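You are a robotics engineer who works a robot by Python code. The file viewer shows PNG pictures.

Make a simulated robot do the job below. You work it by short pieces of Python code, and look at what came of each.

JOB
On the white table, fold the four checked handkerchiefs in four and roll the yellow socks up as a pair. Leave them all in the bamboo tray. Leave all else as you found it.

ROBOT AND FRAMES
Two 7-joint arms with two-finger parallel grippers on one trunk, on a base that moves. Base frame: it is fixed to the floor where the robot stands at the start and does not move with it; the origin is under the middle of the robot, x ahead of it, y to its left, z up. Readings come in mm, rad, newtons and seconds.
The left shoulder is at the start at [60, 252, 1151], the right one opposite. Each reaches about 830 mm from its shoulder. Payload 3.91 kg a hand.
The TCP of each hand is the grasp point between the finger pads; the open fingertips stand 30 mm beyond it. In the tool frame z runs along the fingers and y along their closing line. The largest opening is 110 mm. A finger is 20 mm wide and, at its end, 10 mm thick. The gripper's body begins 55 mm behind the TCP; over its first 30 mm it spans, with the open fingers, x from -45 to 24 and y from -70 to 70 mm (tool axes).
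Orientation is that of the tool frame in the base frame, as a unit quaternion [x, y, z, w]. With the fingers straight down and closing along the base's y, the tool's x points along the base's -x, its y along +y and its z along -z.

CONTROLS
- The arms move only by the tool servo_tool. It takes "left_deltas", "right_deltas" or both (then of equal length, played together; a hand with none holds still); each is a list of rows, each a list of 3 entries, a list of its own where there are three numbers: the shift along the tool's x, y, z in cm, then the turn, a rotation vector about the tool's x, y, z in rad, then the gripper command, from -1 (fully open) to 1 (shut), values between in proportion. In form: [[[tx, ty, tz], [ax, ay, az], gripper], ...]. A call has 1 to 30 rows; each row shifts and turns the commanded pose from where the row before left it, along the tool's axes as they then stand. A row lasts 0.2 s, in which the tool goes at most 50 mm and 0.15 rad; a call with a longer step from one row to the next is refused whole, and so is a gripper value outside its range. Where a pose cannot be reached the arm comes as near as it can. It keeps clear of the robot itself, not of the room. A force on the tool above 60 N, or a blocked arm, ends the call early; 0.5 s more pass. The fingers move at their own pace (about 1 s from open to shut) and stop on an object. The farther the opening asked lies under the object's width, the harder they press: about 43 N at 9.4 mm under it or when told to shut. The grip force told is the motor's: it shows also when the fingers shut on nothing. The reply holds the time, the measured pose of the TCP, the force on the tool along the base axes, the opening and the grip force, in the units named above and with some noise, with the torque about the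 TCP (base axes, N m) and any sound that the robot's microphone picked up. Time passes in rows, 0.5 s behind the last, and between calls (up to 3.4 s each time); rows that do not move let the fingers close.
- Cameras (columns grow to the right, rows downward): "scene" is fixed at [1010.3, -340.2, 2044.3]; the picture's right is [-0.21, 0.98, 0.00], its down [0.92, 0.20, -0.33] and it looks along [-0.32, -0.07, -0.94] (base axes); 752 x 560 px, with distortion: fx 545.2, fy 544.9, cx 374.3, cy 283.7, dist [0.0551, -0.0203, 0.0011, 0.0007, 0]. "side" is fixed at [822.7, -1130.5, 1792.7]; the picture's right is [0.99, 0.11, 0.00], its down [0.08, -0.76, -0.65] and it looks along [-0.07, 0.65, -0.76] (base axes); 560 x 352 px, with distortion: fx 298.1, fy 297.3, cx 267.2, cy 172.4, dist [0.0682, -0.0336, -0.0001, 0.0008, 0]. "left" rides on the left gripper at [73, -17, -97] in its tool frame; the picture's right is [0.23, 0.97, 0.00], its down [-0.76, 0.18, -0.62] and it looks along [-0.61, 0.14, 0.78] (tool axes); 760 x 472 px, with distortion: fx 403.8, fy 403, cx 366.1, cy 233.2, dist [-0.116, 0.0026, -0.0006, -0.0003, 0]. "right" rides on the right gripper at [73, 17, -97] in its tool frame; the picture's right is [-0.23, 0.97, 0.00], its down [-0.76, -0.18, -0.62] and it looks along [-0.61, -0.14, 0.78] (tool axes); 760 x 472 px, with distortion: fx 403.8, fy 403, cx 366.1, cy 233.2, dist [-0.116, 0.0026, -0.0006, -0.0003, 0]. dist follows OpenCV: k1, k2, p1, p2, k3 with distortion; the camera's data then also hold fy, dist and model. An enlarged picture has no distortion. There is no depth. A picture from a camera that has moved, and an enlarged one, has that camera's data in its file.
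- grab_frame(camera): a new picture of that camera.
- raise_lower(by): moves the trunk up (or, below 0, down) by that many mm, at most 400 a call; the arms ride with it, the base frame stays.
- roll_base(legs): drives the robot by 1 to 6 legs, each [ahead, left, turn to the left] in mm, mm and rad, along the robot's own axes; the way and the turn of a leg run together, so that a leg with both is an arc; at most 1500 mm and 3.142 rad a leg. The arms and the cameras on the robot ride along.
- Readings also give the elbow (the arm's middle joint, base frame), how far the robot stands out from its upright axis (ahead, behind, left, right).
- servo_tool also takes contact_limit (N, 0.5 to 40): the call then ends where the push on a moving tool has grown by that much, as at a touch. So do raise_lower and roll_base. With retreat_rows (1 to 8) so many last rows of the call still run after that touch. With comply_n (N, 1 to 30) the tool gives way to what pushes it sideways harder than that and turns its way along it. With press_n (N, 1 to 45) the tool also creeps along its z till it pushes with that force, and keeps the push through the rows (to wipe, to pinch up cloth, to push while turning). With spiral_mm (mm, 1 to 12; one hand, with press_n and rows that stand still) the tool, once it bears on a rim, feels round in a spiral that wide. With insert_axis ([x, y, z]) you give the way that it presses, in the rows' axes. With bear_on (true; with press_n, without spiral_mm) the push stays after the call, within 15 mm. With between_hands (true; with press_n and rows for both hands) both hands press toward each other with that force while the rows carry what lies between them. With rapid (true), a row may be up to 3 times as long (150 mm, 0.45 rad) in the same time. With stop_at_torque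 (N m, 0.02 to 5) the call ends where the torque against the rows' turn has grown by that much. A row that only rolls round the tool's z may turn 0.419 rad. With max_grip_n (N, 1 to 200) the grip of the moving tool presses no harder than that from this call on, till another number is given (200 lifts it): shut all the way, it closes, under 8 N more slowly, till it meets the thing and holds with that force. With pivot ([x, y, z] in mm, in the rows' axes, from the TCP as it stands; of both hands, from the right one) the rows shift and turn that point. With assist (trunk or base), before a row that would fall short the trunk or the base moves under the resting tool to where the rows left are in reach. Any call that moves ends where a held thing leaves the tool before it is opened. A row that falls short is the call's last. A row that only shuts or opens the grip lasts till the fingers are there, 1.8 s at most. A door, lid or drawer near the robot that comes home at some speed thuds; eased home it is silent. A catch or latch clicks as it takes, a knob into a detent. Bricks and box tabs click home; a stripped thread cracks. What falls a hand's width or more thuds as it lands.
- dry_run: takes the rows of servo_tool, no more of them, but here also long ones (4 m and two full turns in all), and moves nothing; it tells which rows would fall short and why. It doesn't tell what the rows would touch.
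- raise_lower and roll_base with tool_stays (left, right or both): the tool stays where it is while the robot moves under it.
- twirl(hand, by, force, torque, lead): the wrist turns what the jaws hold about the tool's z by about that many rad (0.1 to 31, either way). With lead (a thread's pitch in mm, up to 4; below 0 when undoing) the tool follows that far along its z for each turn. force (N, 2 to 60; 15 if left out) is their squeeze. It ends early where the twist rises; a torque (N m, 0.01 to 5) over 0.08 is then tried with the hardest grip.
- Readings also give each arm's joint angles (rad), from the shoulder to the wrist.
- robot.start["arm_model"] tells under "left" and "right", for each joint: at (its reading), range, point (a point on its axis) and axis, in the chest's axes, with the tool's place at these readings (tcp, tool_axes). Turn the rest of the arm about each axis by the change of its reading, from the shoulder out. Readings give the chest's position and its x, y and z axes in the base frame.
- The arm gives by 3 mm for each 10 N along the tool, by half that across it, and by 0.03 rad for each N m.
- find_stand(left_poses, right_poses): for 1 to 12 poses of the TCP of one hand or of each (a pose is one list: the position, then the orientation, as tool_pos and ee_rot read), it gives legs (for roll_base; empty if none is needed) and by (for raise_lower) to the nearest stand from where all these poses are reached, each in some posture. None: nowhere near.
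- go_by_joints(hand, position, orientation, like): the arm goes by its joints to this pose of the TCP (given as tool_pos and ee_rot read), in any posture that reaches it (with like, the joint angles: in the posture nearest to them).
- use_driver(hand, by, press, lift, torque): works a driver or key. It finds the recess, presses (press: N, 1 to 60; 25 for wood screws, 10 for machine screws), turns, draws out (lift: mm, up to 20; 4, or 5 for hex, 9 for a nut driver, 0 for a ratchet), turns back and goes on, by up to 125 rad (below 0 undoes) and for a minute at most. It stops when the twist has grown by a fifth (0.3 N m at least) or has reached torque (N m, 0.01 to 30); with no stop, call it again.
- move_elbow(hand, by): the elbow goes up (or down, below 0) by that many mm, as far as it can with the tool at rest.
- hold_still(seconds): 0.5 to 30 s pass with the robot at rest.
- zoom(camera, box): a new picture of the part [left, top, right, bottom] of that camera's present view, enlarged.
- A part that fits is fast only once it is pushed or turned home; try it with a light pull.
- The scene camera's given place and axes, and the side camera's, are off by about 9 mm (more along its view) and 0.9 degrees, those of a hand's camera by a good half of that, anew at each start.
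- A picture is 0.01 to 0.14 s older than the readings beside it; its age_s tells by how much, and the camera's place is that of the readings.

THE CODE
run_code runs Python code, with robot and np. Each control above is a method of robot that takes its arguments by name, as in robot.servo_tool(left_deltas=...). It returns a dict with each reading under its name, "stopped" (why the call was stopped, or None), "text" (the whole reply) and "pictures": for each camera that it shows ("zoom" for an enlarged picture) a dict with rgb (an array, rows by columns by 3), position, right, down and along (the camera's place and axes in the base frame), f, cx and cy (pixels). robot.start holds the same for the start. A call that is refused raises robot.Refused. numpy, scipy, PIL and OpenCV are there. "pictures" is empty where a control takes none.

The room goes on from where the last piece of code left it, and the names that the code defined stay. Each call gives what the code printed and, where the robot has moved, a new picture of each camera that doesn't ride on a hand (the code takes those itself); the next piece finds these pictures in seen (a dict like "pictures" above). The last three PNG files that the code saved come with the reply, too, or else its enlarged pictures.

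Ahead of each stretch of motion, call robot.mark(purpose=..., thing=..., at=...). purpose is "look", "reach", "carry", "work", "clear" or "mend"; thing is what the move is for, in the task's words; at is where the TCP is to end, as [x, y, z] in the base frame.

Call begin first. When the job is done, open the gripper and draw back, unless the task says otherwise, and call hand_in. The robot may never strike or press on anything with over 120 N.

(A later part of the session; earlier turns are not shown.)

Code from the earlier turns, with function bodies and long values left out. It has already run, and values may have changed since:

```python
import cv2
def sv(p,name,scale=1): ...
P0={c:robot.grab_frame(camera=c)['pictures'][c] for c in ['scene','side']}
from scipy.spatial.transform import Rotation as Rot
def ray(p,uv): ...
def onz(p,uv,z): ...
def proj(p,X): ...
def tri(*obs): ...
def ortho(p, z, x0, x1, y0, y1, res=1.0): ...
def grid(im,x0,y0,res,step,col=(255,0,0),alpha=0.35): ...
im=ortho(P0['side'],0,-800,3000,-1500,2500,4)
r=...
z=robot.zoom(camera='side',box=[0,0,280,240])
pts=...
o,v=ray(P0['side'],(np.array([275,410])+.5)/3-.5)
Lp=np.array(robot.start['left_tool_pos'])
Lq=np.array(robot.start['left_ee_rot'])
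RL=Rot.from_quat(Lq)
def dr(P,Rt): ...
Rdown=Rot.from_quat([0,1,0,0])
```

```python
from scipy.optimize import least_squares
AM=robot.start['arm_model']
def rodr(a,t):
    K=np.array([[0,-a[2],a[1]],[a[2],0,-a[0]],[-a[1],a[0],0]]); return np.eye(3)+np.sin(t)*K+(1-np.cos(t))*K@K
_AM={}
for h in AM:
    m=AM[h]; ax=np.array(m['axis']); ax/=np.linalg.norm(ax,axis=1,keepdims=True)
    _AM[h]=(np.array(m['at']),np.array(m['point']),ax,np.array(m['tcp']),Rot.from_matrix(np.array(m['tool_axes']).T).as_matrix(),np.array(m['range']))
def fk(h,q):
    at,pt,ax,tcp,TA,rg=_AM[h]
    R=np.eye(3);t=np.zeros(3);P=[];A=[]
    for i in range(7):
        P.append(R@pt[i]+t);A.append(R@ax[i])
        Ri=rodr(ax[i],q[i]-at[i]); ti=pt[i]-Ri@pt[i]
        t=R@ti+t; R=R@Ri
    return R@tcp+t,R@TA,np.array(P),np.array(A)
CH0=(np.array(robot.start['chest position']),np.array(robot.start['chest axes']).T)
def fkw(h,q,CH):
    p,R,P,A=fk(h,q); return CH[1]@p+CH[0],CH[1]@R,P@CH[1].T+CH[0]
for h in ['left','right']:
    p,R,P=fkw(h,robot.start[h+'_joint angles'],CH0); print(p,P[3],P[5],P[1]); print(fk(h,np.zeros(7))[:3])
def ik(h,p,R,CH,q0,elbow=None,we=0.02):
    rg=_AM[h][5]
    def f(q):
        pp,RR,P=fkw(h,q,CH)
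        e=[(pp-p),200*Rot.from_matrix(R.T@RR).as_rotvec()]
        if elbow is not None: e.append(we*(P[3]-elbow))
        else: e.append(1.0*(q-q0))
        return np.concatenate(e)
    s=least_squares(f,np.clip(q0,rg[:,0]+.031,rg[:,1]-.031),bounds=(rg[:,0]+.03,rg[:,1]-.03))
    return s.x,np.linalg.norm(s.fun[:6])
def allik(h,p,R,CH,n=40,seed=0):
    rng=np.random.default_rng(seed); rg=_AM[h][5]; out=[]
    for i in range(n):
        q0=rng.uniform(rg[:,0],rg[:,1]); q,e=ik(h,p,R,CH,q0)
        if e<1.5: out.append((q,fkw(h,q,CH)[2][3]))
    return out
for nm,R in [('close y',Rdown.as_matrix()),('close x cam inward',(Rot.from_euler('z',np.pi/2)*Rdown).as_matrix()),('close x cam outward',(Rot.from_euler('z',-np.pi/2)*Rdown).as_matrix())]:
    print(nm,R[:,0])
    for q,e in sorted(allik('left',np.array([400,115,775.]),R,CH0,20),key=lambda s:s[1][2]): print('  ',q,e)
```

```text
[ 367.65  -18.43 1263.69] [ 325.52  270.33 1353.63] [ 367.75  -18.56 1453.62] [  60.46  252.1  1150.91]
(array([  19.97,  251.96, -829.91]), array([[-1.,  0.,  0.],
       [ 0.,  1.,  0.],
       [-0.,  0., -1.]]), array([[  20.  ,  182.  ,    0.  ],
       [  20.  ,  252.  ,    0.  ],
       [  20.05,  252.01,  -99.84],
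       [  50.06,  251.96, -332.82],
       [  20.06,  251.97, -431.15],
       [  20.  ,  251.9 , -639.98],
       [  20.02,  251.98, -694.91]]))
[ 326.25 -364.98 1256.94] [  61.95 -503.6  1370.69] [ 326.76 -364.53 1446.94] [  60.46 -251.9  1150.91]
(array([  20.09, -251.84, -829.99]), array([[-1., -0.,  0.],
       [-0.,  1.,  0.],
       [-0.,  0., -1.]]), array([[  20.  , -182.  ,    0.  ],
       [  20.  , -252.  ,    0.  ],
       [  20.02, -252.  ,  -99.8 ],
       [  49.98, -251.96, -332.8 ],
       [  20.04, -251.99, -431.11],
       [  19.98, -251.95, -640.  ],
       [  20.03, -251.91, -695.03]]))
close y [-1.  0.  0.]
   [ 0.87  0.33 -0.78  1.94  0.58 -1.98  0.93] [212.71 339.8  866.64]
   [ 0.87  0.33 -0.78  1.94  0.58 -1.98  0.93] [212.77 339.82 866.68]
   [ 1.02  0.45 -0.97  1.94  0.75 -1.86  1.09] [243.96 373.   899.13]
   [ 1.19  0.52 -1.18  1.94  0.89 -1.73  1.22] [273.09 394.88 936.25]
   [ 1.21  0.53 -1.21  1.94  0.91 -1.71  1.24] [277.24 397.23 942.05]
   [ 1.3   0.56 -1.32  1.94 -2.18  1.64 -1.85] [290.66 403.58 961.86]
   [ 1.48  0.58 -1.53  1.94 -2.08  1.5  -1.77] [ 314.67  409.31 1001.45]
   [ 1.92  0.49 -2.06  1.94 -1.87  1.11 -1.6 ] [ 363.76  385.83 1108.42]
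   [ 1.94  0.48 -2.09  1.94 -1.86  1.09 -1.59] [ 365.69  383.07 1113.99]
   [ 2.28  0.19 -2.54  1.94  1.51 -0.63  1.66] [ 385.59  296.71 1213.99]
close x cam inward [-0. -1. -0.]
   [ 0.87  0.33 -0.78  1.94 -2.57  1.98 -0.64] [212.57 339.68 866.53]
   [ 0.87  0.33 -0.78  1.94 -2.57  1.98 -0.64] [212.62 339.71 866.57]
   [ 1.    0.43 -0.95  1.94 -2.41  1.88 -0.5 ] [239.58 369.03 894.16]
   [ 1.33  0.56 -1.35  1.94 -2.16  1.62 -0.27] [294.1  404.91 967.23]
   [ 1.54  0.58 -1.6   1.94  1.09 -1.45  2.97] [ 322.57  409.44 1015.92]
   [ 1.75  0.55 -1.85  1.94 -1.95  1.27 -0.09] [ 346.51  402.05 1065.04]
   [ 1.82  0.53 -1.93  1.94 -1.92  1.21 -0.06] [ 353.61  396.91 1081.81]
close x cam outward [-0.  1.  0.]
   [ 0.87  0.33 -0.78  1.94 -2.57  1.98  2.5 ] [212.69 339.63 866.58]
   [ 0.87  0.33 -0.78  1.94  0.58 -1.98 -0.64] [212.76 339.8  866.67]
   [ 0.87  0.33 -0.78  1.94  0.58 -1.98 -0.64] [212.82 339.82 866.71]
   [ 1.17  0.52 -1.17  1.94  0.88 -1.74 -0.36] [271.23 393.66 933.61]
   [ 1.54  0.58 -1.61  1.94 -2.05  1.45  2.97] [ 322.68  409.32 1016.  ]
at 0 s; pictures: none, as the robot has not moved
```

```python
def yplane(p,uv,y):
    o,v=ray(p,uv); return o+v[0]*((y-o[1])/v[0,1])
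s3=lambda u,v:(np.array([u,v])+.5)/3-.5
for nm,uv in {'purple hem':(800,442),'green hem':(1033,432),'orange hem':(1255,458),'orange hem0':(1062,436),'railend':(1345,365),'postfoot':(1212,590)}.items(): print(nm,yplane(P0['side'],s3(*uv),-315))
for nm,uv in {'white far L':(1226,610),'wood farR':(1224,600),'wood farL':(1165,303),'wood nearL':(710,266),'blue3':(1203,612),'blue4':(1228,780),'white far R':(1318,1050)}.items(): print(nm,onz(P0['side'],s3(*uv),745))
def show(r,keys=None):
    print('stopped:',r['stopped'])
    for k in ['time_s','robot x, y, heading','chest position','stands out','trunk travel left (down, up)']:
        if k in r: print(k,r[k],end=' | ')
    print()
    for h in ['left','right']:
        if h+'_tool_pos' in r: print(h,r[h+'_tool_pos'],r[h+'_ee_rot'],'F',r[h+'_contact_force'],'w',r[h+'_grip_width'],'g',r[h+'_grip_force'],'elb',r.get(h+'_elbow'),'q',r.get(h+'_joint angles'))
robot.mark(purpose='reach',thing='white table, its open side',at=[1420,40,1257])
r=robot.roll_base(legs=[[250,780,0],[1100,0,0],[660,0,-np.pi/2]])
print(r['text']); S=r
for c in ['left','right']: P0[c+'1']=robot.grab_frame(camera=c)['pictures'][c]
sv(P0['left1'],'a.png',1.5); sv(P0['right1'],'b.png',1.5)
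```

```text
purple hem [ 729.52 -315.    982.69]
green hem [1014.57 -315.   1029.89]
orange hem [1277.28 -315.   1012.96]
orange hem0 [1049.66 -315.   1026.7 ]
railend [1314.   -315.   1158.45]
postfoot [1316.36 -315.    749.64]
white far L [1331.18 -344.59  745.  ]
wood farR [1331.78 -327.35  745.  ]
wood farL [1352.24  372.37  745.  ]
wood nearL [465.69 404.81 745.  ]
blue3 [1299.3 -351.7  745. ]
blue4 [1283.77 -601.31  745.  ]
white far R [1313.56 -882.12  745.  ]
time_s: 16.6
left_tool_pos: [1777.4, -4.7, 1263.7]
left_ee_rot: [0.698, 0.716, 0.001, -0.001]
left_contact_force: [0.1, -0.2, -0.1]
left_torque: [0.01, 0.01, 0.0]
left_grip_width: 109.9
left_grip_force: 0.0
left_joint angles: [2.651, 0.143, -1.388, 1.501, 2.206, -1.845, 1.517]
left_elbow: [2065.0, 42.9, 1354.0]
right_tool_pos: [1430.2, 30.4, 1256.4]
right_ee_rot: [0.701, 0.713, 0.0, -0.002]
right_contact_force: [-0.1, 0.1, -0.1]
right_torque: [-0.02, -0.01, 0.0]
right_grip_width: 109.9
right_grip_force: 0.0
right_joint angles: [0.562, 2.248, 0.421, 1.932, -0.733, 1.752, -2.592]
right_elbow: [1286.9, 293.0, 1371.1]
trunk travel left (down, up): [-413.0, 101.0]
robot x, y, heading: [1789.1, 363.3, -1.553]
stands out: [420.0, 280.0, 330.0, 580.0]
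chest position: [1790.5, 320.4, 1159.6]
chest axes: [[0.0156, -0.9029, -0.4296], [0.9998, 0.0174, -0.0001], [0.0075, -0.4296, 0.903]]
cut short: leg 3
at 17 s; pictures: scene, side, a.png, b.png
```

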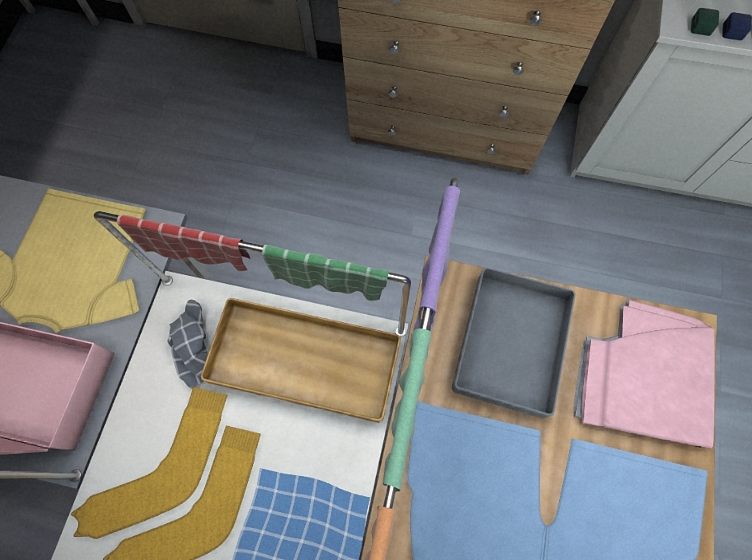

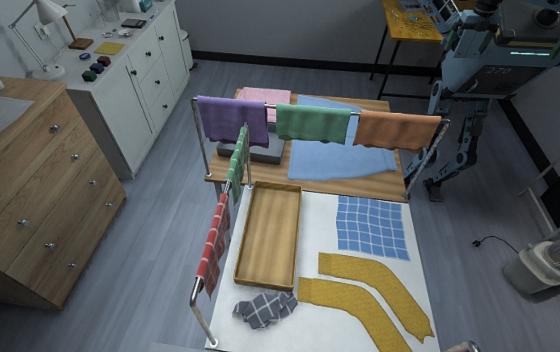

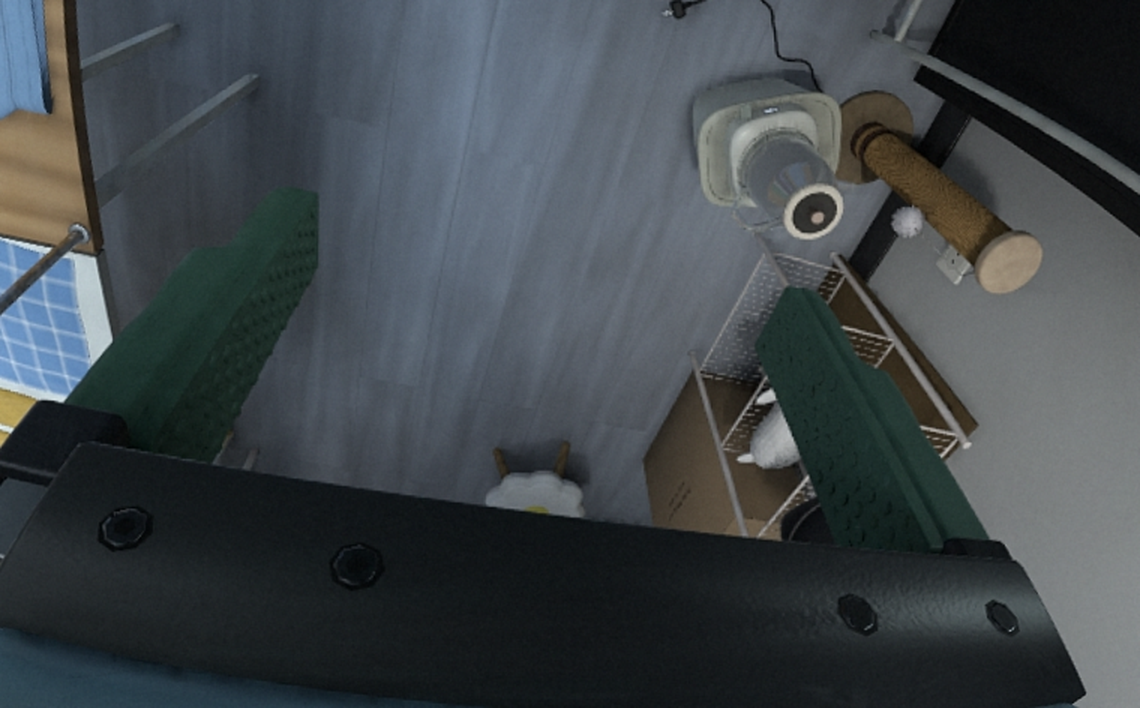

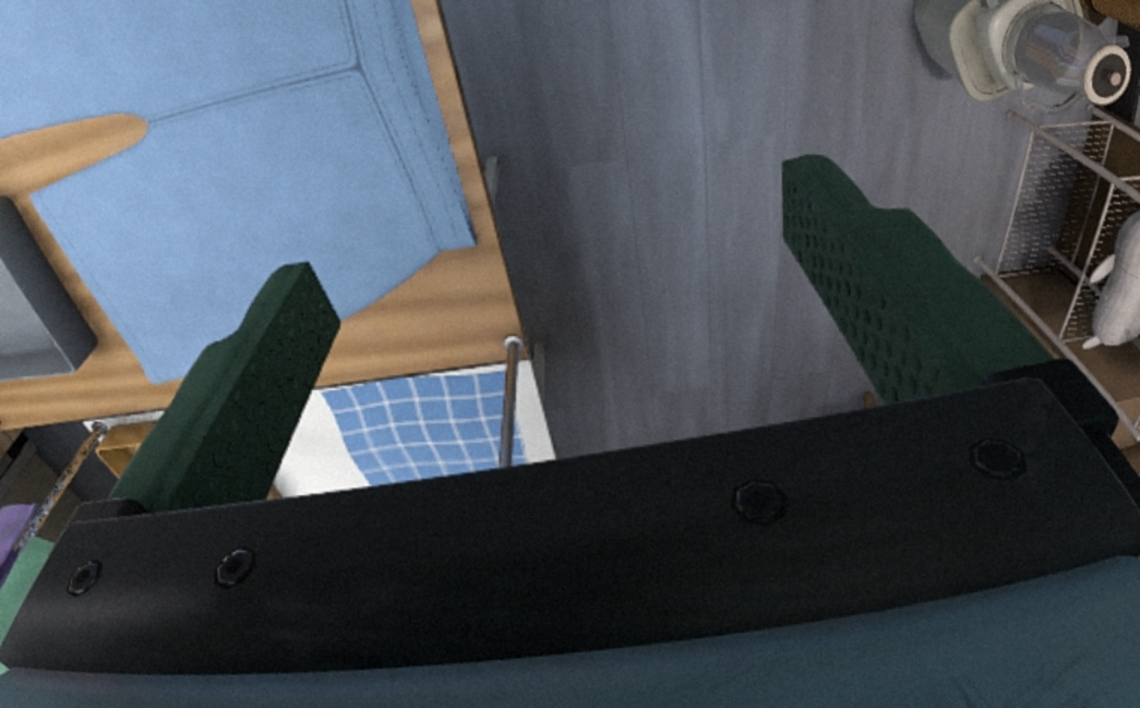

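```python
print(r['stopped'])
im=ortho(P0['left1'],0,1000,3000,-2200,400,3); sv(grid(im,1000,-2200,3,200),'a.png')
im=ortho(P0['right1'],745,600,1500,-700,300,1.2); sv(grid(im,600,-700,1.2,100),'b.png')
```

```text
None
at 17 s; pictures: a.png, b.png
```

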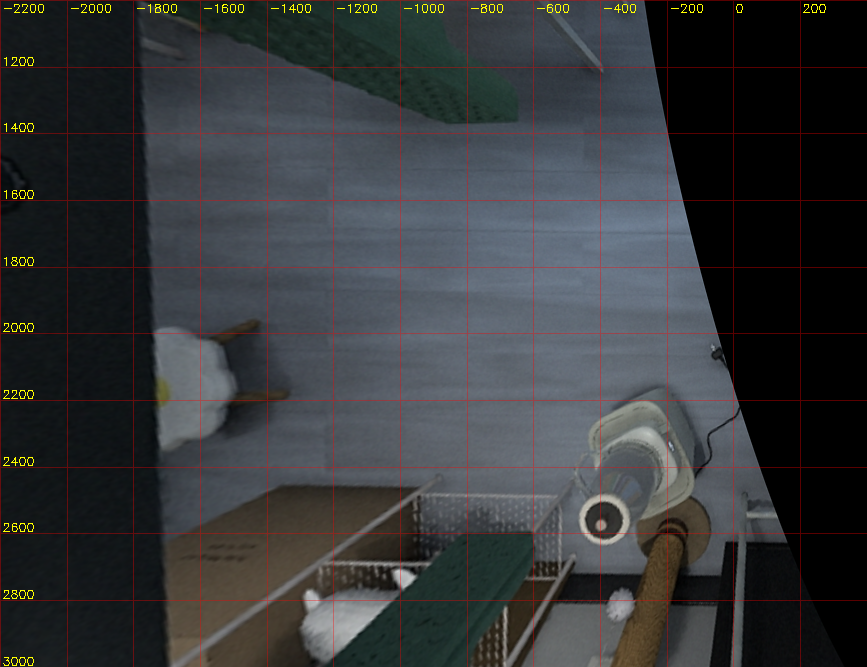

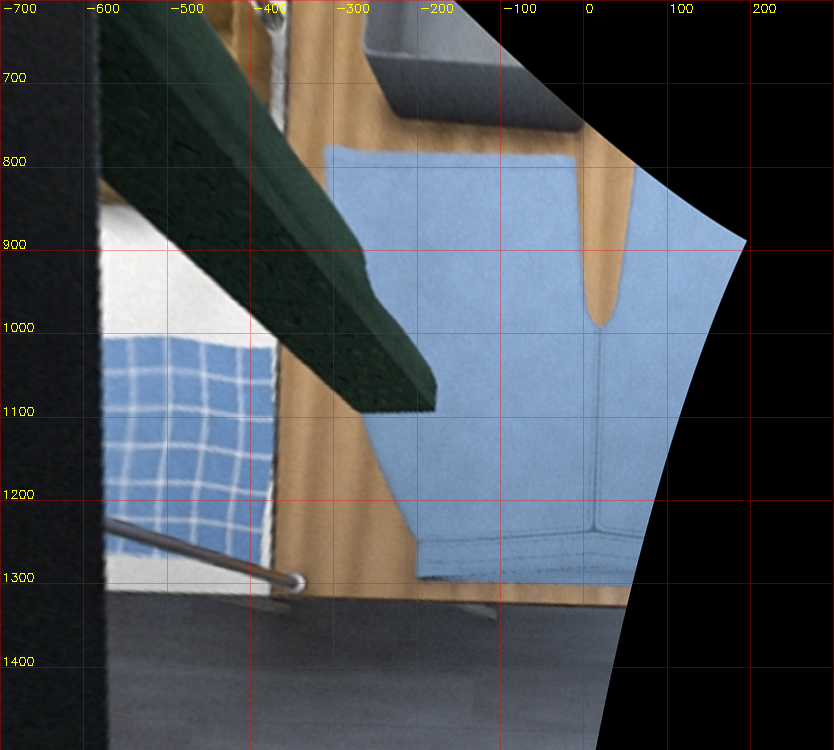

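```python
robot.mark(purpose='reach',thing='white table, its open side',at=[1380,-355,1257])
r=robot.roll_base(legs=[[980,-10,0],[160,0,-(np.pi-1.553)]])
show(r); S=r; print(r['text'].split('\n')[-1])
for c in ['left','right']: P0[c+'2']=robot.grab_frame(camera=c)['pictures'][c]
sv(P0['left2'],'a.png',2); sv(P0['right2'],'b.png',2)
```

```text
stopped: None
time_s 25.5 | robot x, y, heading [1697.4, -715.1, 3.137] | chest position [1655.2, -718.4, 1159.5] | stands out [420.0, 280.0, 330.0, 580.0] | trunk travel left (down, up) [-413.0, 101.0] | 
left [1330.5, -699.1, 1263.9] [1.0, 0.003, 0.001, 0.0] F [-0.2, 0.1, -0.2] w 109.9 g 0.1 elb [1372.1, -987.8, 1353.9] q [2.651, 0.141, -1.388, 1.501, 2.206, -1.845, 1.517]
right [1372.2, -352.7, 1256.4] [1.0, -0.001, 0.002, -0.001] F [0.1, 0.0, 0.2] w 109.9 g 0.1 elb [1636.7, -215.0, 1371.0] q [0.562, 2.248, 0.421, 1.932, -0.733, 1.752, -2.592]
chest axes: [[-0.9031, 0.0012, -0.4295], [-0.0015, -1.0, 0.0002], [-0.4295, 0.0008, 0.9031]]
at 25 s; pictures: scene, side, a.png, b.png
```

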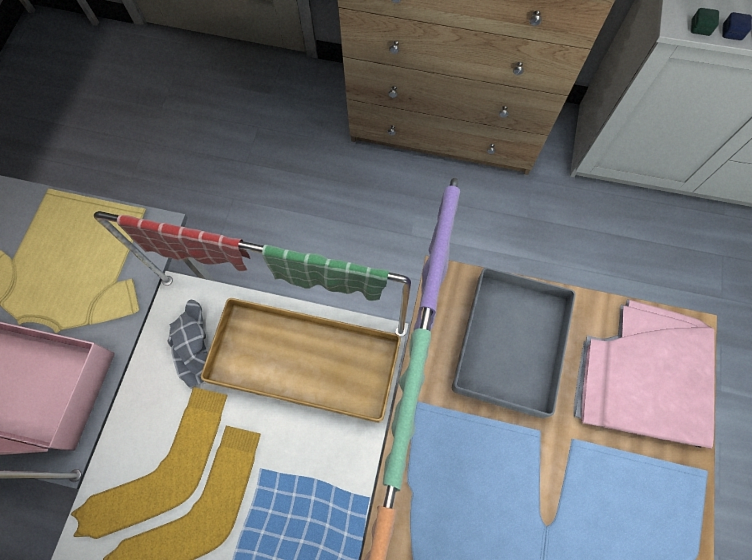

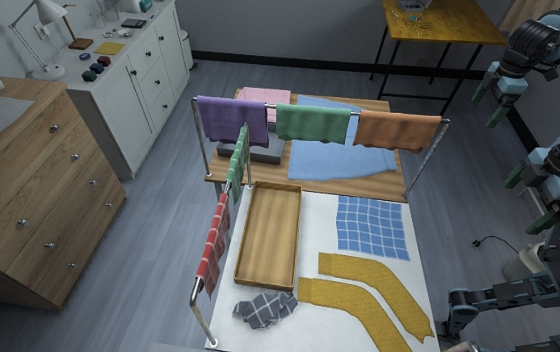

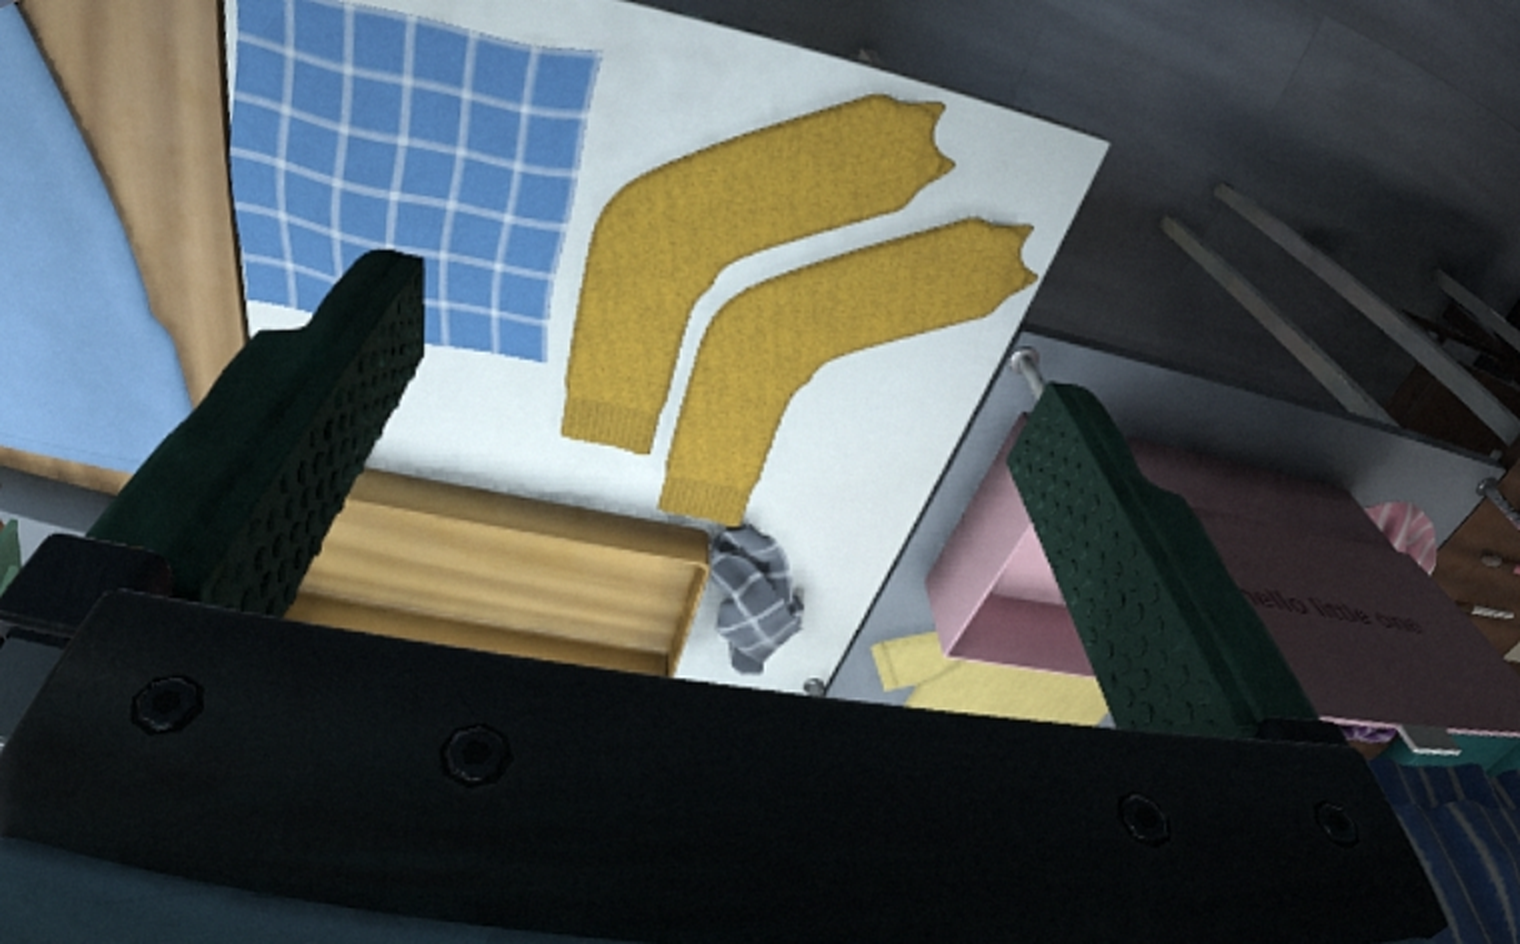

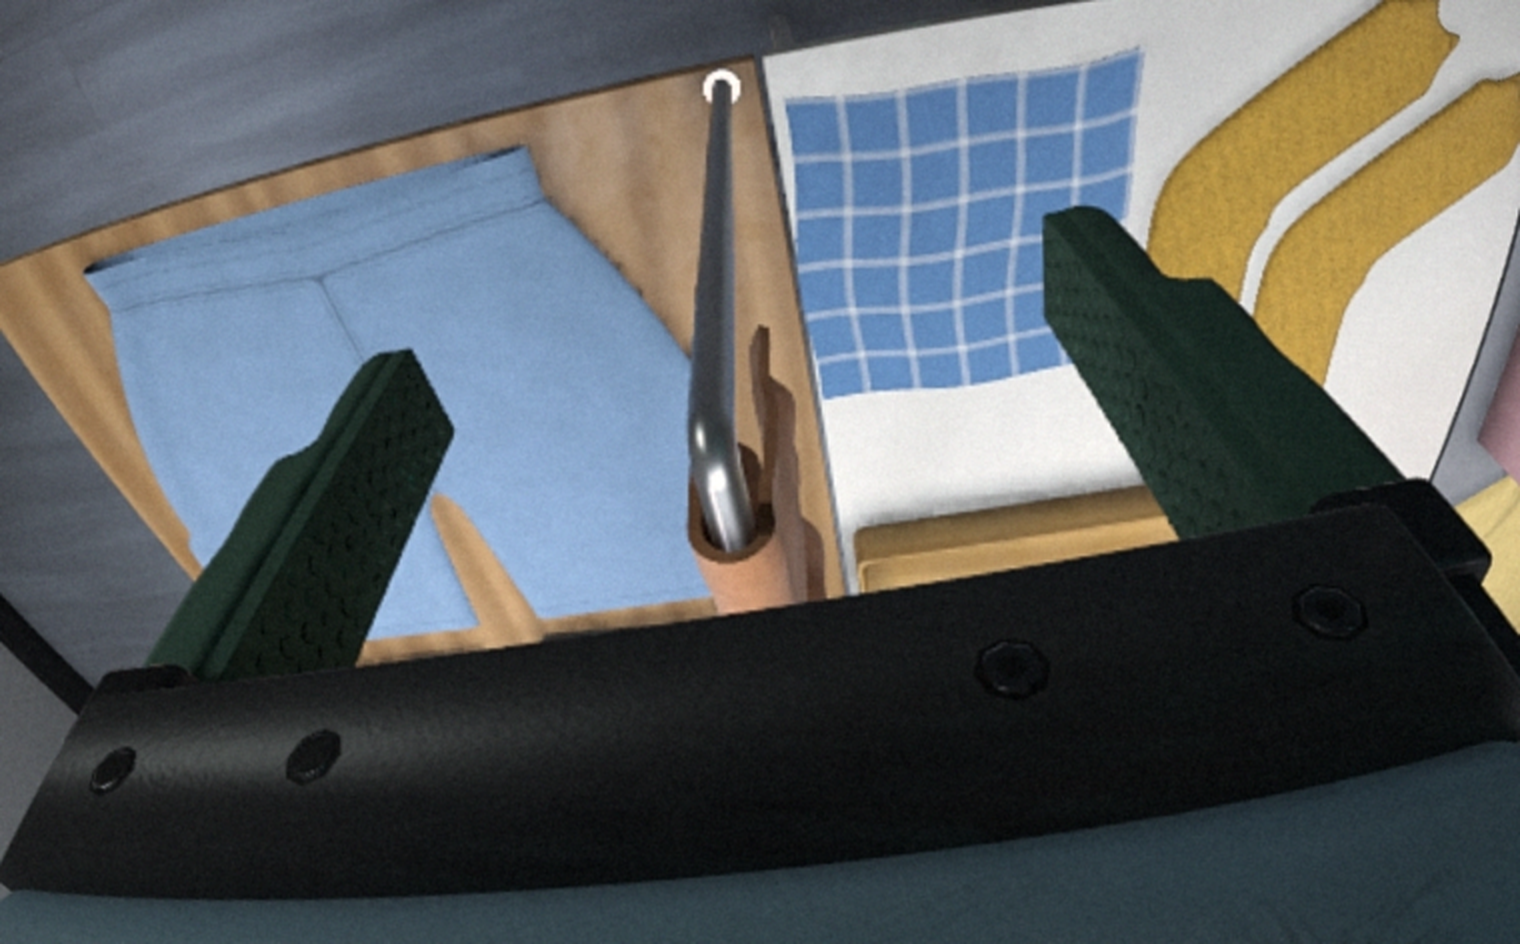

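```python
P0['scene2']=seen['scene'];P0['side2']=seen['side']
sc={'scene':2,'side':3,'left':2,'right':2,'left2':2,'right2':2,'right1':1.5,'left1':1.5}
OB={
'cuffA1':dict(scene=(385,776),side=(893,902),left2=(740,526)),
'cuffA2':dict(scene=(454,789),side=(897,833),left2=(660,510)),
'cuffB1':dict(scene=(453,852),side=(955,820),left2=(649,454)),
'cuffB2':dict(scene=(521,867),side=(956,758),left2=(562,434)),
'blue1':dict(scene=(522,938),side=(1014,748),left2=(545,361)),
'blue2':dict(scene=(739,995),side=(1015,588),left2=(246,300),right2=(824,399),right1=(321,392)),
'blue3':dict(side=(1203,612),right2=(786,100)),
'blue4':dict(side=(1228,780),left2=(602,52),right2=(1143,50)),
'postR':dict(scene=(335,560),side=(642,1027),left2=(815,686)),
'postL':dict(scene=(803,662),side=(748,563),right=(821,413),left=(244,317)),
'gpost':dict(scene=(150,950),left2=(1024,359)),
'toeA1':dict(scene=(143,1028),left2=(1038,277)),
'toeA2':dict(scene=(148,1072),left2=(1033,226)),
'toeB1':dict(side=(1268,1029),left2=(955,165),right2=(1459,38)),
'toeB2':dict(side=(1302,1010),left2=(945,103)),
'wpostN':dict(side=(626,523),right=(848,190),left=(286,88)),
'wpostF':dict(side=(1212,590),right2=(721,87),right1=(513,343),left1=(78,235)),
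'crotch':dict(scene=(1096,1050),left=(632,650),right2=(437,494),right1=(148,125)),
'sh1':dict(scene=(1144,878),left=(699,541)),
'sh2':dict(scene=(1414,941),left=(959,586)),
'sh3':dict(right2=(527,147),right1=(475,246),side=(1190,512)),
'wNL':dict(scene=(1434,630),left=(1162,283),side=(710,266)),
'whFL':dict(side=(1226,610),right2=(764,57)),
'railR':dict(scene=(197,432),side=(578,905)),
'redL':dict(scene=(480,487),side=(670,583)),
'greenL':dict(scene=(775,549),side=(732,382)),
'purpleEnd':dict(scene=(856,615),side=(797,315)),
'green2b':dict(scene=(787,975),side=(1052,338)),
}
flat=['cuffA1','cuffA2','cuffB1','cuffB2','blue1','blue2','blue3','blue4','whFL','toeA1','toeA2','toeB1','toeB2']
cams=['scene','side','left','right']
def camname(v): return v.rstrip('0123456789_')
def corr(p,d):
    R=np.array([p['right'],p['down'],p['along']],float)
    q=dict(p); q['position']=np.array(p['position'],float)+d[:3]@R
    R2=Rot.from_rotvec(d[3:]).as_matrix().T@R
    q['right'],q['down'],q['along']=R2; return q
names=list(OB)
obs=[(i,v,(np.array(uv)+.5)/sc[v]-.5) for i,n in enumerate(names) for v,uv in OB[n].items()]
X0=np.array([tri(*[(P0[v],(np.array(uv)+.5)/sc[v]-.5) for v,uv in OB[n].items()])[0] for n in names])
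views=['left','right','left1','right1','left2','right2']
def res(x):
    D=x[:24].reshape(4,6); V=x[24:42].reshape(6,3); zt=x[42]; X=x[43:].reshape(-1,3); out=[]
    C={}
    for v in sc:
        C[v]=corr(P0[v],D[cams.index(camname(v))])
        if v in views: C[v]['position']=C[v]['position']+V[views.index(v)]
    for i,v,uv in obs: out+=list((proj(C[v],X[i])[0]-uv)/0.8)
    for k in range(4):
        s=1 if k<2 else .55
        out+=list(D[k,:3]/(s*np.array([5,5,8])))+list(D[k,3:]/(s*0.011))
    out+=list(V.ravel()/2.5)
    out+=[(X[names.index(n),2]-zt)/1.5 for n in flat]
    return np.array(out)
s=least_squares(res,np.r_[np.zeros(42),745,X0.ravel()],x_scale='jac',loss='soft_l1',f_scale=2)
np.set_printoptions(precision=3)
DC=dict(zip(cams,s.x[:24].reshape(4,6))); print(DC, s.x[24:42].reshape(6,3), s.x[42])
rr=res(s.x)[:2*len(obs)].reshape(-1,2)*.8; print('rms',np.sqrt((rr**2).mean()),[(names[i],v,e.round(1)) for (i,v,_),e in zip(obs,rr) if np.abs(e).max()>1.5])
np.set_printoptions(precision=1)
for n,X in zip(names,s.x[43:].reshape(-1,3)): print(n,X)
```

```text
{'scene': array([-1.319, -3.494, -2.239,  0.009, -0.005,  0.022]), 'side': array([ 3.486,  3.652, -5.739,  0.003,  0.003, -0.004]), 'left': array([-2.102, -2.197,  3.195,  0.002, -0.003,  0.018]), 'right': array([ 2.193,  2.599, -1.149, -0.011,  0.005,  0.002])} [[-0.726 -0.596 -0.552]
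 [ 1.516 -0.353  0.848]
 [-0.043  1.047 -0.69 ]
 [ 1.267  0.627  1.72 ]
 [-1.49   1.16  -0.581]
 [-0.805 -0.467 -0.994]] 781.9795626675318
rms 0.32581984802761343 []
cuffA1 [ 891.8 -806.7  783.4]
cuffA2 [ 892.6 -727.8  781.8]
cuffB1 [ 958.7 -707.3  782.8]
cuffB2 [ 961.4 -628.7  781.5]
blue1 [1033.  -607.6  781.3]
blue2 [1043.4 -361.6  781.8]
blue3 [1293.8 -376.8  782. ]
blue4 [1280.3 -622.4  781.6]
postR [ 650.6 -951.4  778.6]
postL [ 668.5 -361.1  782.4]
gpost [ 1119.1 -1000.8   776.4]
toeA1 [1193.3 -976.3  781.7]
toeA2 [1231.6 -954.4  781.8]
toeB1 [1261.6 -879.2  782.4]
toeB2 [1300.3 -856.9  781.9]
wpostN [ 476.  -310.   782.6]
wpostF [1311.8 -335.6  780.5]
crotch [1020.1   13.4  780.6]
sh1 [836.7  53.1 780. ]
sh2 [843.8 333.3 781.2]
sh3 [1305.5 -194.1  784.5]
wNL [482.7 364.1 776. ]
whFL [1324.7 -368.1  781.9]
railR [ 651.5 -946.7 1133.9]
redL [ 659.5 -671.2 1143.9]
greenL [ 670.3 -397.3 1148.4]
purpleEnd [ 729.7 -318.6 1185.8]
green2b [1012.  -323.9 1181.2]
at 25 s; pictures: none, as the robot has not moved
```

```python
ZT=780.
def cam(c): return corr(robot.grab_frame(camera=c)['pictures'][c],DC[c])
def zcam(c,box): return corr(robot.zoom(camera=c,box=[float(b) for b in box])['pictures']['zoom'],DC[c])
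C={v:corr(P0[v],DC[camname(v)]) for v in P0}
def omap(p,box=(620,1360,-1020,-320),z=None,res=0.7,step=50):
    z=ZT+1.5 if z is None else z
    return grid(ortho(p,z,*box,res),box[0],box[2],res,step,alpha=0.25)
sv(omap(C['left2']),'a.png'); sv(omap(C['scene']),'b.png'); sv(omap(C['side']),'c.png')
for nm,uv in {'purple hem':(800,442),'green hem':(1033,432),'orange hem':(1255,458),'orange hem0':(1062,436),'railend':(1345,365)}.items(): print(nm,yplane(C['side'],s3(*uv),-335))
for k in ['tray1','tray2','tray3','tray4']: pass
tp={'tray1':((460,598),(703,842)),'tray2':((405,760),(878,862)),'tray3':((765,843),(905,560)),'tray4':((800,675),(767,546))}
for k,(a,b) in tp.items(): print(k,tri((C['scene'],(np.array(a)+.5)/2-.5),(C['side'],s3(*b))))
o,v=ray(C['side'],s3(1410,1035)); print([o+v[0]*((y-o[1])/v[0,1]) for y in (-1000,-1010)])
```

```text
purple hem [ 738.1 -335.  1004. ]
green hem [1017.1 -335.  1051.5]
orange hem [1274.2 -335.  1036.4]
orange hem0 [1051.4 -335.  1048.6]
railend [1309.8 -335.  1178.5]
tray1 (array([ 679.2, -775.3,  812.7]), [2.2, 2.2])
tray2 (array([ 873.9, -778.4,  819. ]), [1.1, 1.1])
tray3 (array([ 887.3, -364.2,  821.6]), [0.2, 0.2])
tray4 (array([ 694.7, -360.2,  820.2]), [0.2, 0.2])
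[array([ 1116.7, -1000. ,  1281.4]), array([ 1095.5, -1010. ,  1319. ])]
at 25 s; pictures: a.png, b.png, c.png
```

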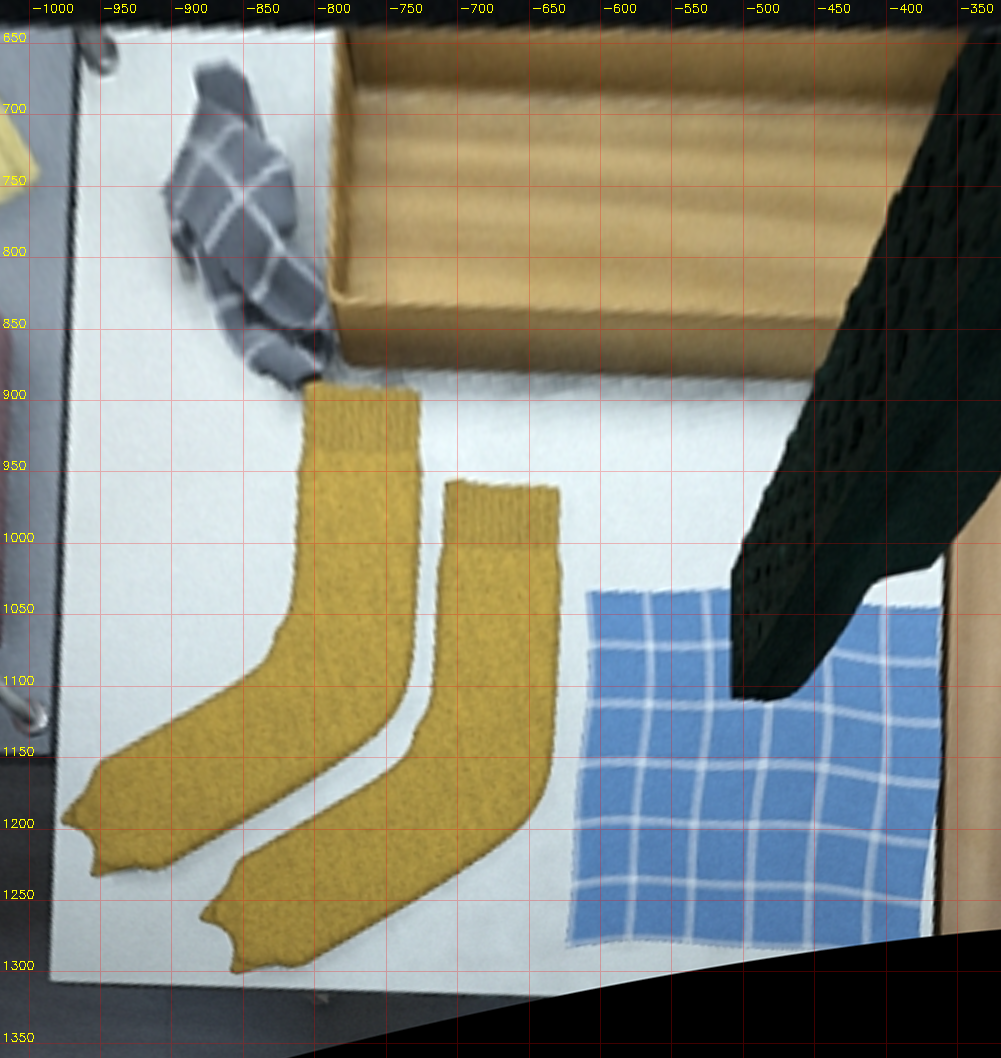

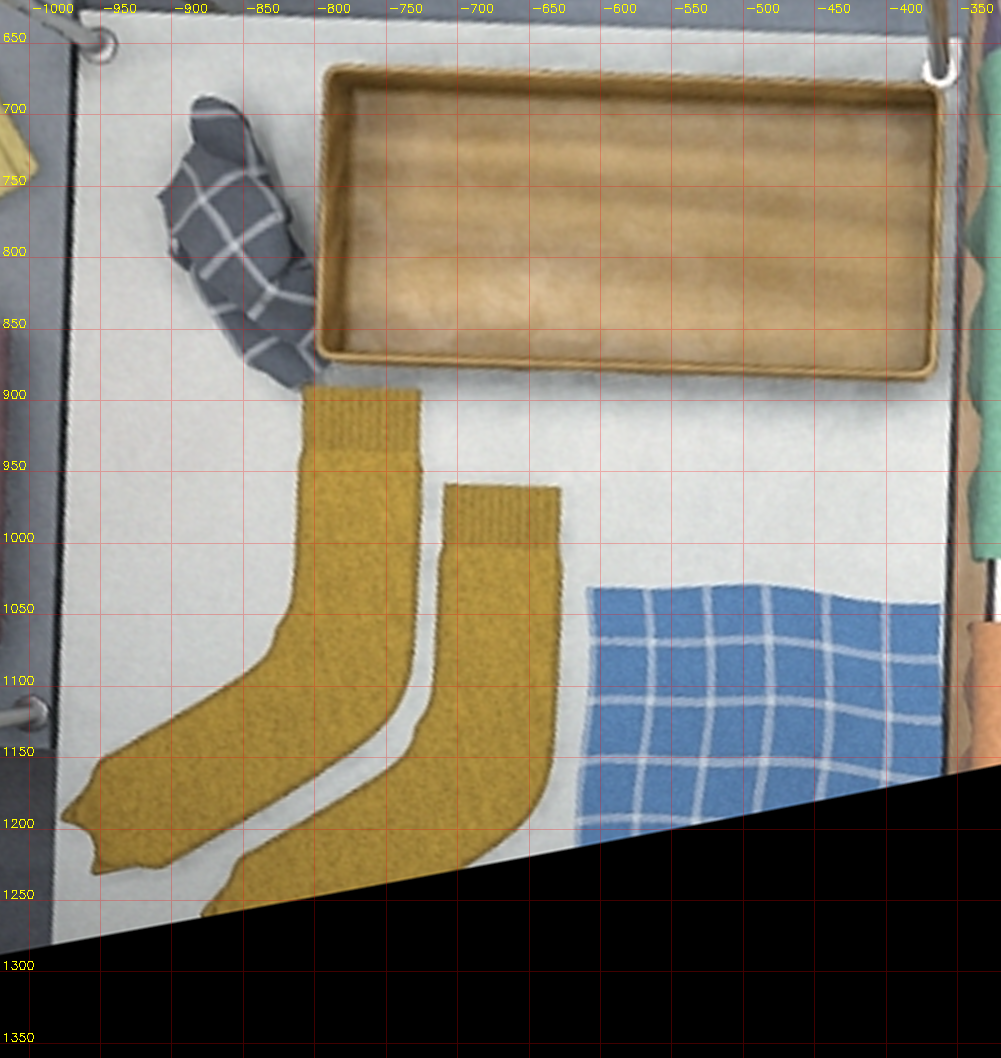

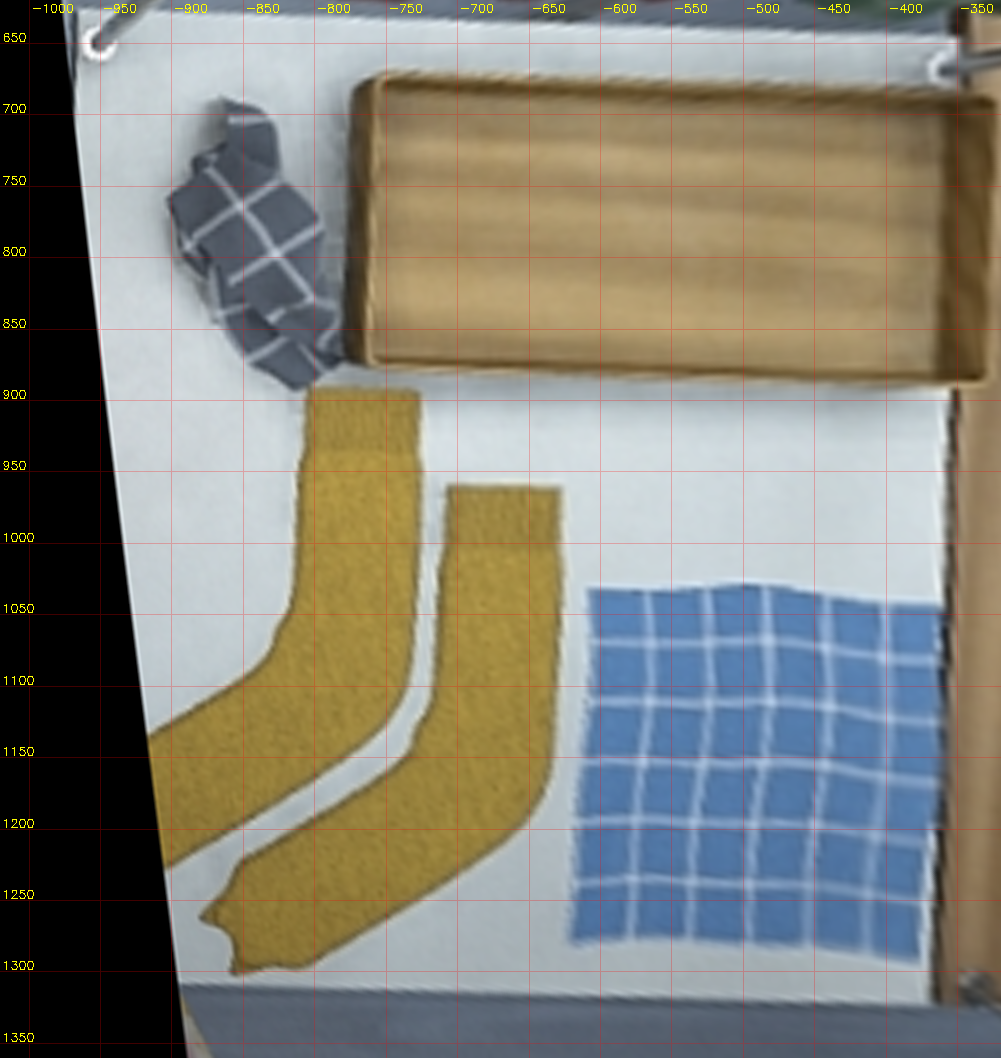

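```python
np.set_printoptions(precision=2)
for h in ['left','right']: print(fk(h,np.zeros(7))[3].round(2))
Z0={h:fk(h,np.zeros(7)) for h in AM}
AX={h:np.round(Z0[h][3]) for h in AM}
def euler3(M,a,b,c):
    # solve rodr(a,t1)rodr(b,t2)rodr(c,t3)=M ; two solutions (b perpendicular to a and c)
    v=M@c; out=[]
    A=a@c; B=a@np.cross(b,c); val=np.clip(a@v,-1,1)
    ph=np.arctan2(B,A); d=np.arccos(val)
    for t2 in (ph+d,ph-d):
        t2=(t2+np.pi)%(2*np.pi)-np.pi
        u=rodr(b,t2)@c
        up=u-a*(a@u); vp=v-a*(a@v)
        t1=np.arctan2(a@np.cross(up,vp),up@vp)
        N=rodr(b,t2).T@rodr(a,t1).T@M
        w=N@b; t3=np.arctan2(c@np.cross(b,w),b@w)
        out.append((t1,t2,t3))
    return out
def swivels(h,p,R,CH,n=72,margin=0.04):
    ax=AX[h]; rg=_AM[h][5]; sg=1 if h=='left' else -1
    Sh=np.array([20,252*sg,0.]); Rc=CH[1].T@R; W=CH[1].T@(p-CH[0])-190*Rc[:,2]-Sh
    u=np.array([30,0,-333.]); f=np.array([-30,0,-307.]); D=np.linalg.norm(W)
    lu,lf=np.linalg.norm(u),np.linalg.norm(f)
    cs=(D*D-lu*lu-lf*lf)/(2*lu*lf)
    if abs(cs)>1: return []
    q4=np.arccos(cs)+np.arctan2(30,333)+np.arctan2(30,307)
    if q4>rg[3,1]-margin: return []
    R4=rodr(ax[3],q4); w0=u+R4@f
    Ra=Rot.align_vectors([W/D],[w0/np.linalg.norm(w0)])[0].as_matrix()
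    out=[]
    for s in np.linspace(-np.pi,np.pi,n,endpoint=False):
        Rs=rodr(W/D,s)@Ra
        for a in euler3(Rs,ax[0],ax[1],ax[2]):
            if not all(rg[i,0]+margin<a[i]<rg[i,1]-margin for i in range(3)): continue
            Mw=(Rs@R4).T@Rc@np.diag([-1,1,-1.])
            for b in euler3(Mw,ax[4],ax[5],ax[6]):
                if all(rg[i+4,0]+margin<b[i]<rg[i+4,1]-margin for i in range(3)):
                    out.append((np.r_[a,q4,b],CH[1]@(Sh+Rs@u)+CH[0]))
    return out
o=swivels('left',np.array([400,115,775.]),Rdown.as_matrix(),CH0)
for q,e in o[:4]: print(q,e,fkw('left',q,CH0)[0])
print('right')
for nm,R in [('close y',Rdown.as_matrix()),('cam outward',(Rot.from_euler('z',np.pi/2)*Rdown).as_matrix()),('cam inward',(Rot.from_euler('z',-np.pi/2)*Rdown).as_matrix())]:
    print(nm)
    for q,e in sorted(swivels('right',np.array([400,-115,810.]),R,CH0,24),key=lambda s:s[1][2])[:6]: print('  ',q,e)
```

```text
[[ 0. -1.  0.]
 [ 1.  0. -0.]
 [-0.  0.  1.]
 [-0. -1.  0.]
 [-0.  0.  1.]
 [ 0. -1.  0.]
 [-0.  0.  1.]]
[[ 0. -1.  0.]
 [-1.  0.  0.]
 [-0.  0. -1.]
 [ 0. -1. -0.]
 [ 0.  0. -1.]
 [ 0. -1. -0.]
 [ 0.  0. -1.]]
[ 0.92  0.37 -0.84  1.94 -2.5   1.94 -2.15] [223.74 352.3  876.87] [399.98 114.8  775.32]
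[ 0.92  0.37 -0.84  1.94  0.64 -1.94  0.99] [223.74 352.3  876.87] [400.03 114.75 775.21]
[ 0.98  0.42 -0.92  1.94 -2.44  1.89 -2.09] [235.75 364.93 889.5 ] [399.96 114.79 775.31]
[ 0.98  0.42 -0.92  1.94  0.71 -1.89  1.05] [235.75 364.93 889.5 ] [400.02 114.74 775.19]
right
close y
   [ 1.24  0.53 -1.15  2.   -2.19  1.8  -1.88] [ 284.09 -396.17  948.5 ]
   [ 1.24  0.53 -1.15  2.    0.95 -1.8   1.26] [ 284.09 -396.17  948.5 ]
   [ 1.48  0.59 -1.44  2.   -2.04  1.6  -1.76] [ 315.21 -411.54 1004.58]
   [ 1.48  0.59 -1.44  2.    1.1  -1.6   1.38] [ 315.21 -411.54 1004.58]
   [ 1.73  0.58 -1.73  2.   -1.92  1.39 -1.67] [ 341.77 -410.87 1064.95]
   [ 1.73  0.58 -1.73  2.    1.22 -1.39  1.47] [ 341.77 -410.87 1064.95]
cam outward
   [ 1.24  0.53 -1.15  2.   -2.19  1.8   2.83] [ 284.09 -396.17  948.5 ]
   [ 1.24  0.53 -1.15  2.    0.95 -1.8  -0.31] [ 284.09 -396.17  948.5 ]
   [ 1.48  0.59 -1.44  2.   -2.04  1.6   2.95] [ 315.21 -411.54 1004.58]
   [ 1.48  0.59 -1.44  2.    1.1  -1.6  -0.19] [ 315.21 -411.54 1004.58]
   [ 1.73  0.58 -1.73  2.    1.22 -1.39 -0.1 ] [ 341.77 -410.87 1064.95]
   [ 1.97  0.52 -2.01  2.    1.33 -1.17 -0.03] [ 361.96 -394.2  1125.48]
cam inward
   [ 1.24  0.53 -1.15  2.   -2.19  1.8  -0.31] [ 284.09 -396.17  948.5 ]
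   [ 1.24  0.53 -1.15  2.    0.95 -1.8   2.83] [ 284.09 -396.17  948.5 ]
   [ 1.48  0.59 -1.44  2.   -2.04  1.6  -0.19] [ 315.21 -411.54 1004.58]
   [ 1.48  0.59 -1.44  2.    1.1  -1.6   2.95] [ 315.21 -411.54 1004.58]
   [ 1.73  0.58 -1.73  2.   -1.92  1.39 -0.1 ] [ 341.77 -410.87 1064.95]
   [ 1.97  0.52 -2.01  2.   -1.81  1.17 -0.03] [ 361.96 -394.2  1125.48]
at 25 s; pictures: none, as the robot has not moved
```

```python
OBS=[('postW',(1312,-336,780),(1312,-336,1178),8),('railW',(1312,-336,1178),(476,-310,1178),12),('towel',(1280,-335,1060),(490,-310,1040),20),('towel',(1280,-335,1120),(490,-310,1110),15),
('postG',(1119,-1001,780),(1119,-1001,1280),8),('railG',(1119,-1001,1280),(1100,-1600,1280),10),
('rail',(651,-949,1135),(669,-361,1135),9),('postR',(651,-951,780),(651,-949,1135),8),('postL',(668,-361,780),(669,-361,1135),8),
('pink',(830,-1040,860),(1050,-1040,860),25)]
OA=np.array([o[1] for o in OBS],float);OBb=np.array([o[2] for o in OBS],float);OR=np.array([o[3] for o in OBS],float)
def ptsdist(P,rad):
    d=OBb-OA; t=np.clip(((P[:,None]-OA)*d).sum(-1)/(d*d).sum(-1),0,1)
    D=np.linalg.norm(P[:,None]-(OA+t[...,None]*d),axis=-1)-OR-rad[:,None]
    i,j=np.unravel_index(D.argmin(),D.shape); return D[i,j],i,OBS[j][0]
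def armpts(h,p,R,elb,CH):
    sg=1 if h=='left' else -1
    Sh=CH[1]@np.array([20,252*sg,0.])+CH[0]; W=p-190*R[:,2]
    t=np.linspace(0,1,8)[:,None]
    P=[Sh+(elb-Sh)*t, elb+(W-elb)*t]; rad=[np.r_[[75],[60]*6,[72]],np.array([72,66,66,66,62,56,52,55.])]
    loc=np.array([[0,0,-140],[-10,45,-75],[-10,-45,-75],[-10,45,-105],[-10,-45,-105],[70,0,-100]],float)
    P.append(p+loc@R.T); rad.append(np.array([42,36,36,36,36,32.]))
    return np.vstack(P),np.concatenate(rad)
def clear(h,p,R,elb,CH):
    P,rad=armpts(h,p,R,elb,CH); d,i,n=ptsdist(P,rad)
    return d,('upper' if i<7 else 'elbow' if i<9 else 'fore' if i<15 else 'wrist' if i<16 else 'hand')+'-'+n
def chest(x,y,th,dx=42.4,z=1159.5,tilt=0.4437):
    Rz=Rot.from_euler('z',th).as_matrix()
    return np.array([x,y,z])+Rz@np.array([dx,0,0]),Rz@Rot.from_euler('y',tilt).as_matrix()
def tool(xdir,lean=(0,0)):
    # xdir: heading (rad) of the tool x axis (camera side); lean: horizontal components of the finger direction
    z=np.array([lean[0],lean[1],0.]); z[2]=-np.sqrt(max(0,1-z@z))
    x=np.array([np.cos(xdir),np.sin(xdir),0.]); R0=np.c_[x,np.cross([0,0,-1.],x),[0,0,-1.]]
    ax=np.cross([0,0,-1.],z); n=np.linalg.norm(ax)
    return R0 if n<1e-9 else rodr(ax/n,np.arctan2(n,-z[2]))@R0
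BR={'left':-1,'right':1}
def best(h,p,R,CH,n=48,branch=True):
    o=[(clear(h,p,R,e,CH),q,e) for q,e in swivels(h,np.array(p,float),R,CH,n) if (not branch or q[5]*BR[h]>0)]
    if not o: return (-999,'unreach'),None,None
    return max(o,key=lambda s:s[0][0])
Rx=tool(-np.pi/2-0.03,(0,0.2))
for lab,kw in [('now',{}),('up',dict(dx=0,z=1258,tilt=0.15))]:
  for st in [(1550,-715,np.pi),(1550,-800,np.pi),(1550,-800,np.pi-.3),(1520,-850,np.pi-.45),(1550,-750,np.pi-.3),(1500,-750,np.pi-.3)]:
    CH=chest(*st,**kw); out=[]
    for h,p in [('right',(1280,-410,810)),('right',(1160,-405,900)),('right',(1050,-400,810)),('left',(1270,-595,810)),('left',(1040,-585,810))]:
        c,q,e=best(h,np.array(p,float),Rx,CH); out.append('%d %s'%c)
    print(lab,np.round(st,2),out)
```

```text
now [1550.   -715.      3.14] ['-999 unreach', '-41 fore-railW', '49 wrist-towel', '181 elbow-postG', '135 elbow-postG']
now [1550.   -800.      3.14] ['14 fore-postW', '40 wrist-towel', '49 wrist-towel', '145 elbow-postG', '-999 unreach']
now [1550.   -800.      2.84] ['12 fore-postW', '-42 fore-railW', '49 wrist-towel', '172 elbow-postG', '117 elbow-postG']
now [1520.   -850.      2.69] ['34 fore-postW', '-26 fore-railW', '49 wrist-towel', '159 upper-postG', '96 elbow-postG']
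now [1550.   -750.      2.84] ['-4 fore-postW', '-45 fore-railW', '49 wrist-towel', '141 upper-postG', '166 elbow-postG']
now [1500.   -750.      2.84] ['-9 fore-postW', '-53 fore-towel', '-26 upper-postW', '120 upper-postG', '154 upper-postG']
up [1550.   -715.      3.14] ['37 hand-postW', '-32 fore-railW', '49 wrist-towel', '221 hand-postW', '-999 unreach']
up [1550.   -800.      3.14] ['37 hand-postW', '40 wrist-towel', '49 wrist-towel', '212 elbow-postG', '-999 unreach']
up [1550.   -800.      2.84] ['37 hand-postW', '40 wrist-towel', '49 wrist-towel', '221 hand-postW', '127 elbow-postG']
up [1520.   -850.      2.69] ['37 hand-postW', '40 wrist-towel', '-999 unreach', '185 elbow-postG', '98 elbow-postG']
up [1550.   -750.      2.84] ['37 hand-postW', '40 wrist-towel', '49 wrist-towel', '221 hand-postW', '176 elbow-postG']
up [1500.   -750.      2.84] ['37 hand-postW', '-41 fore-railW', '49 wrist-towel', '204 upper-railG', '150 elbow-postG']
at 25 s; pictures: none, as the robot has not moved
```

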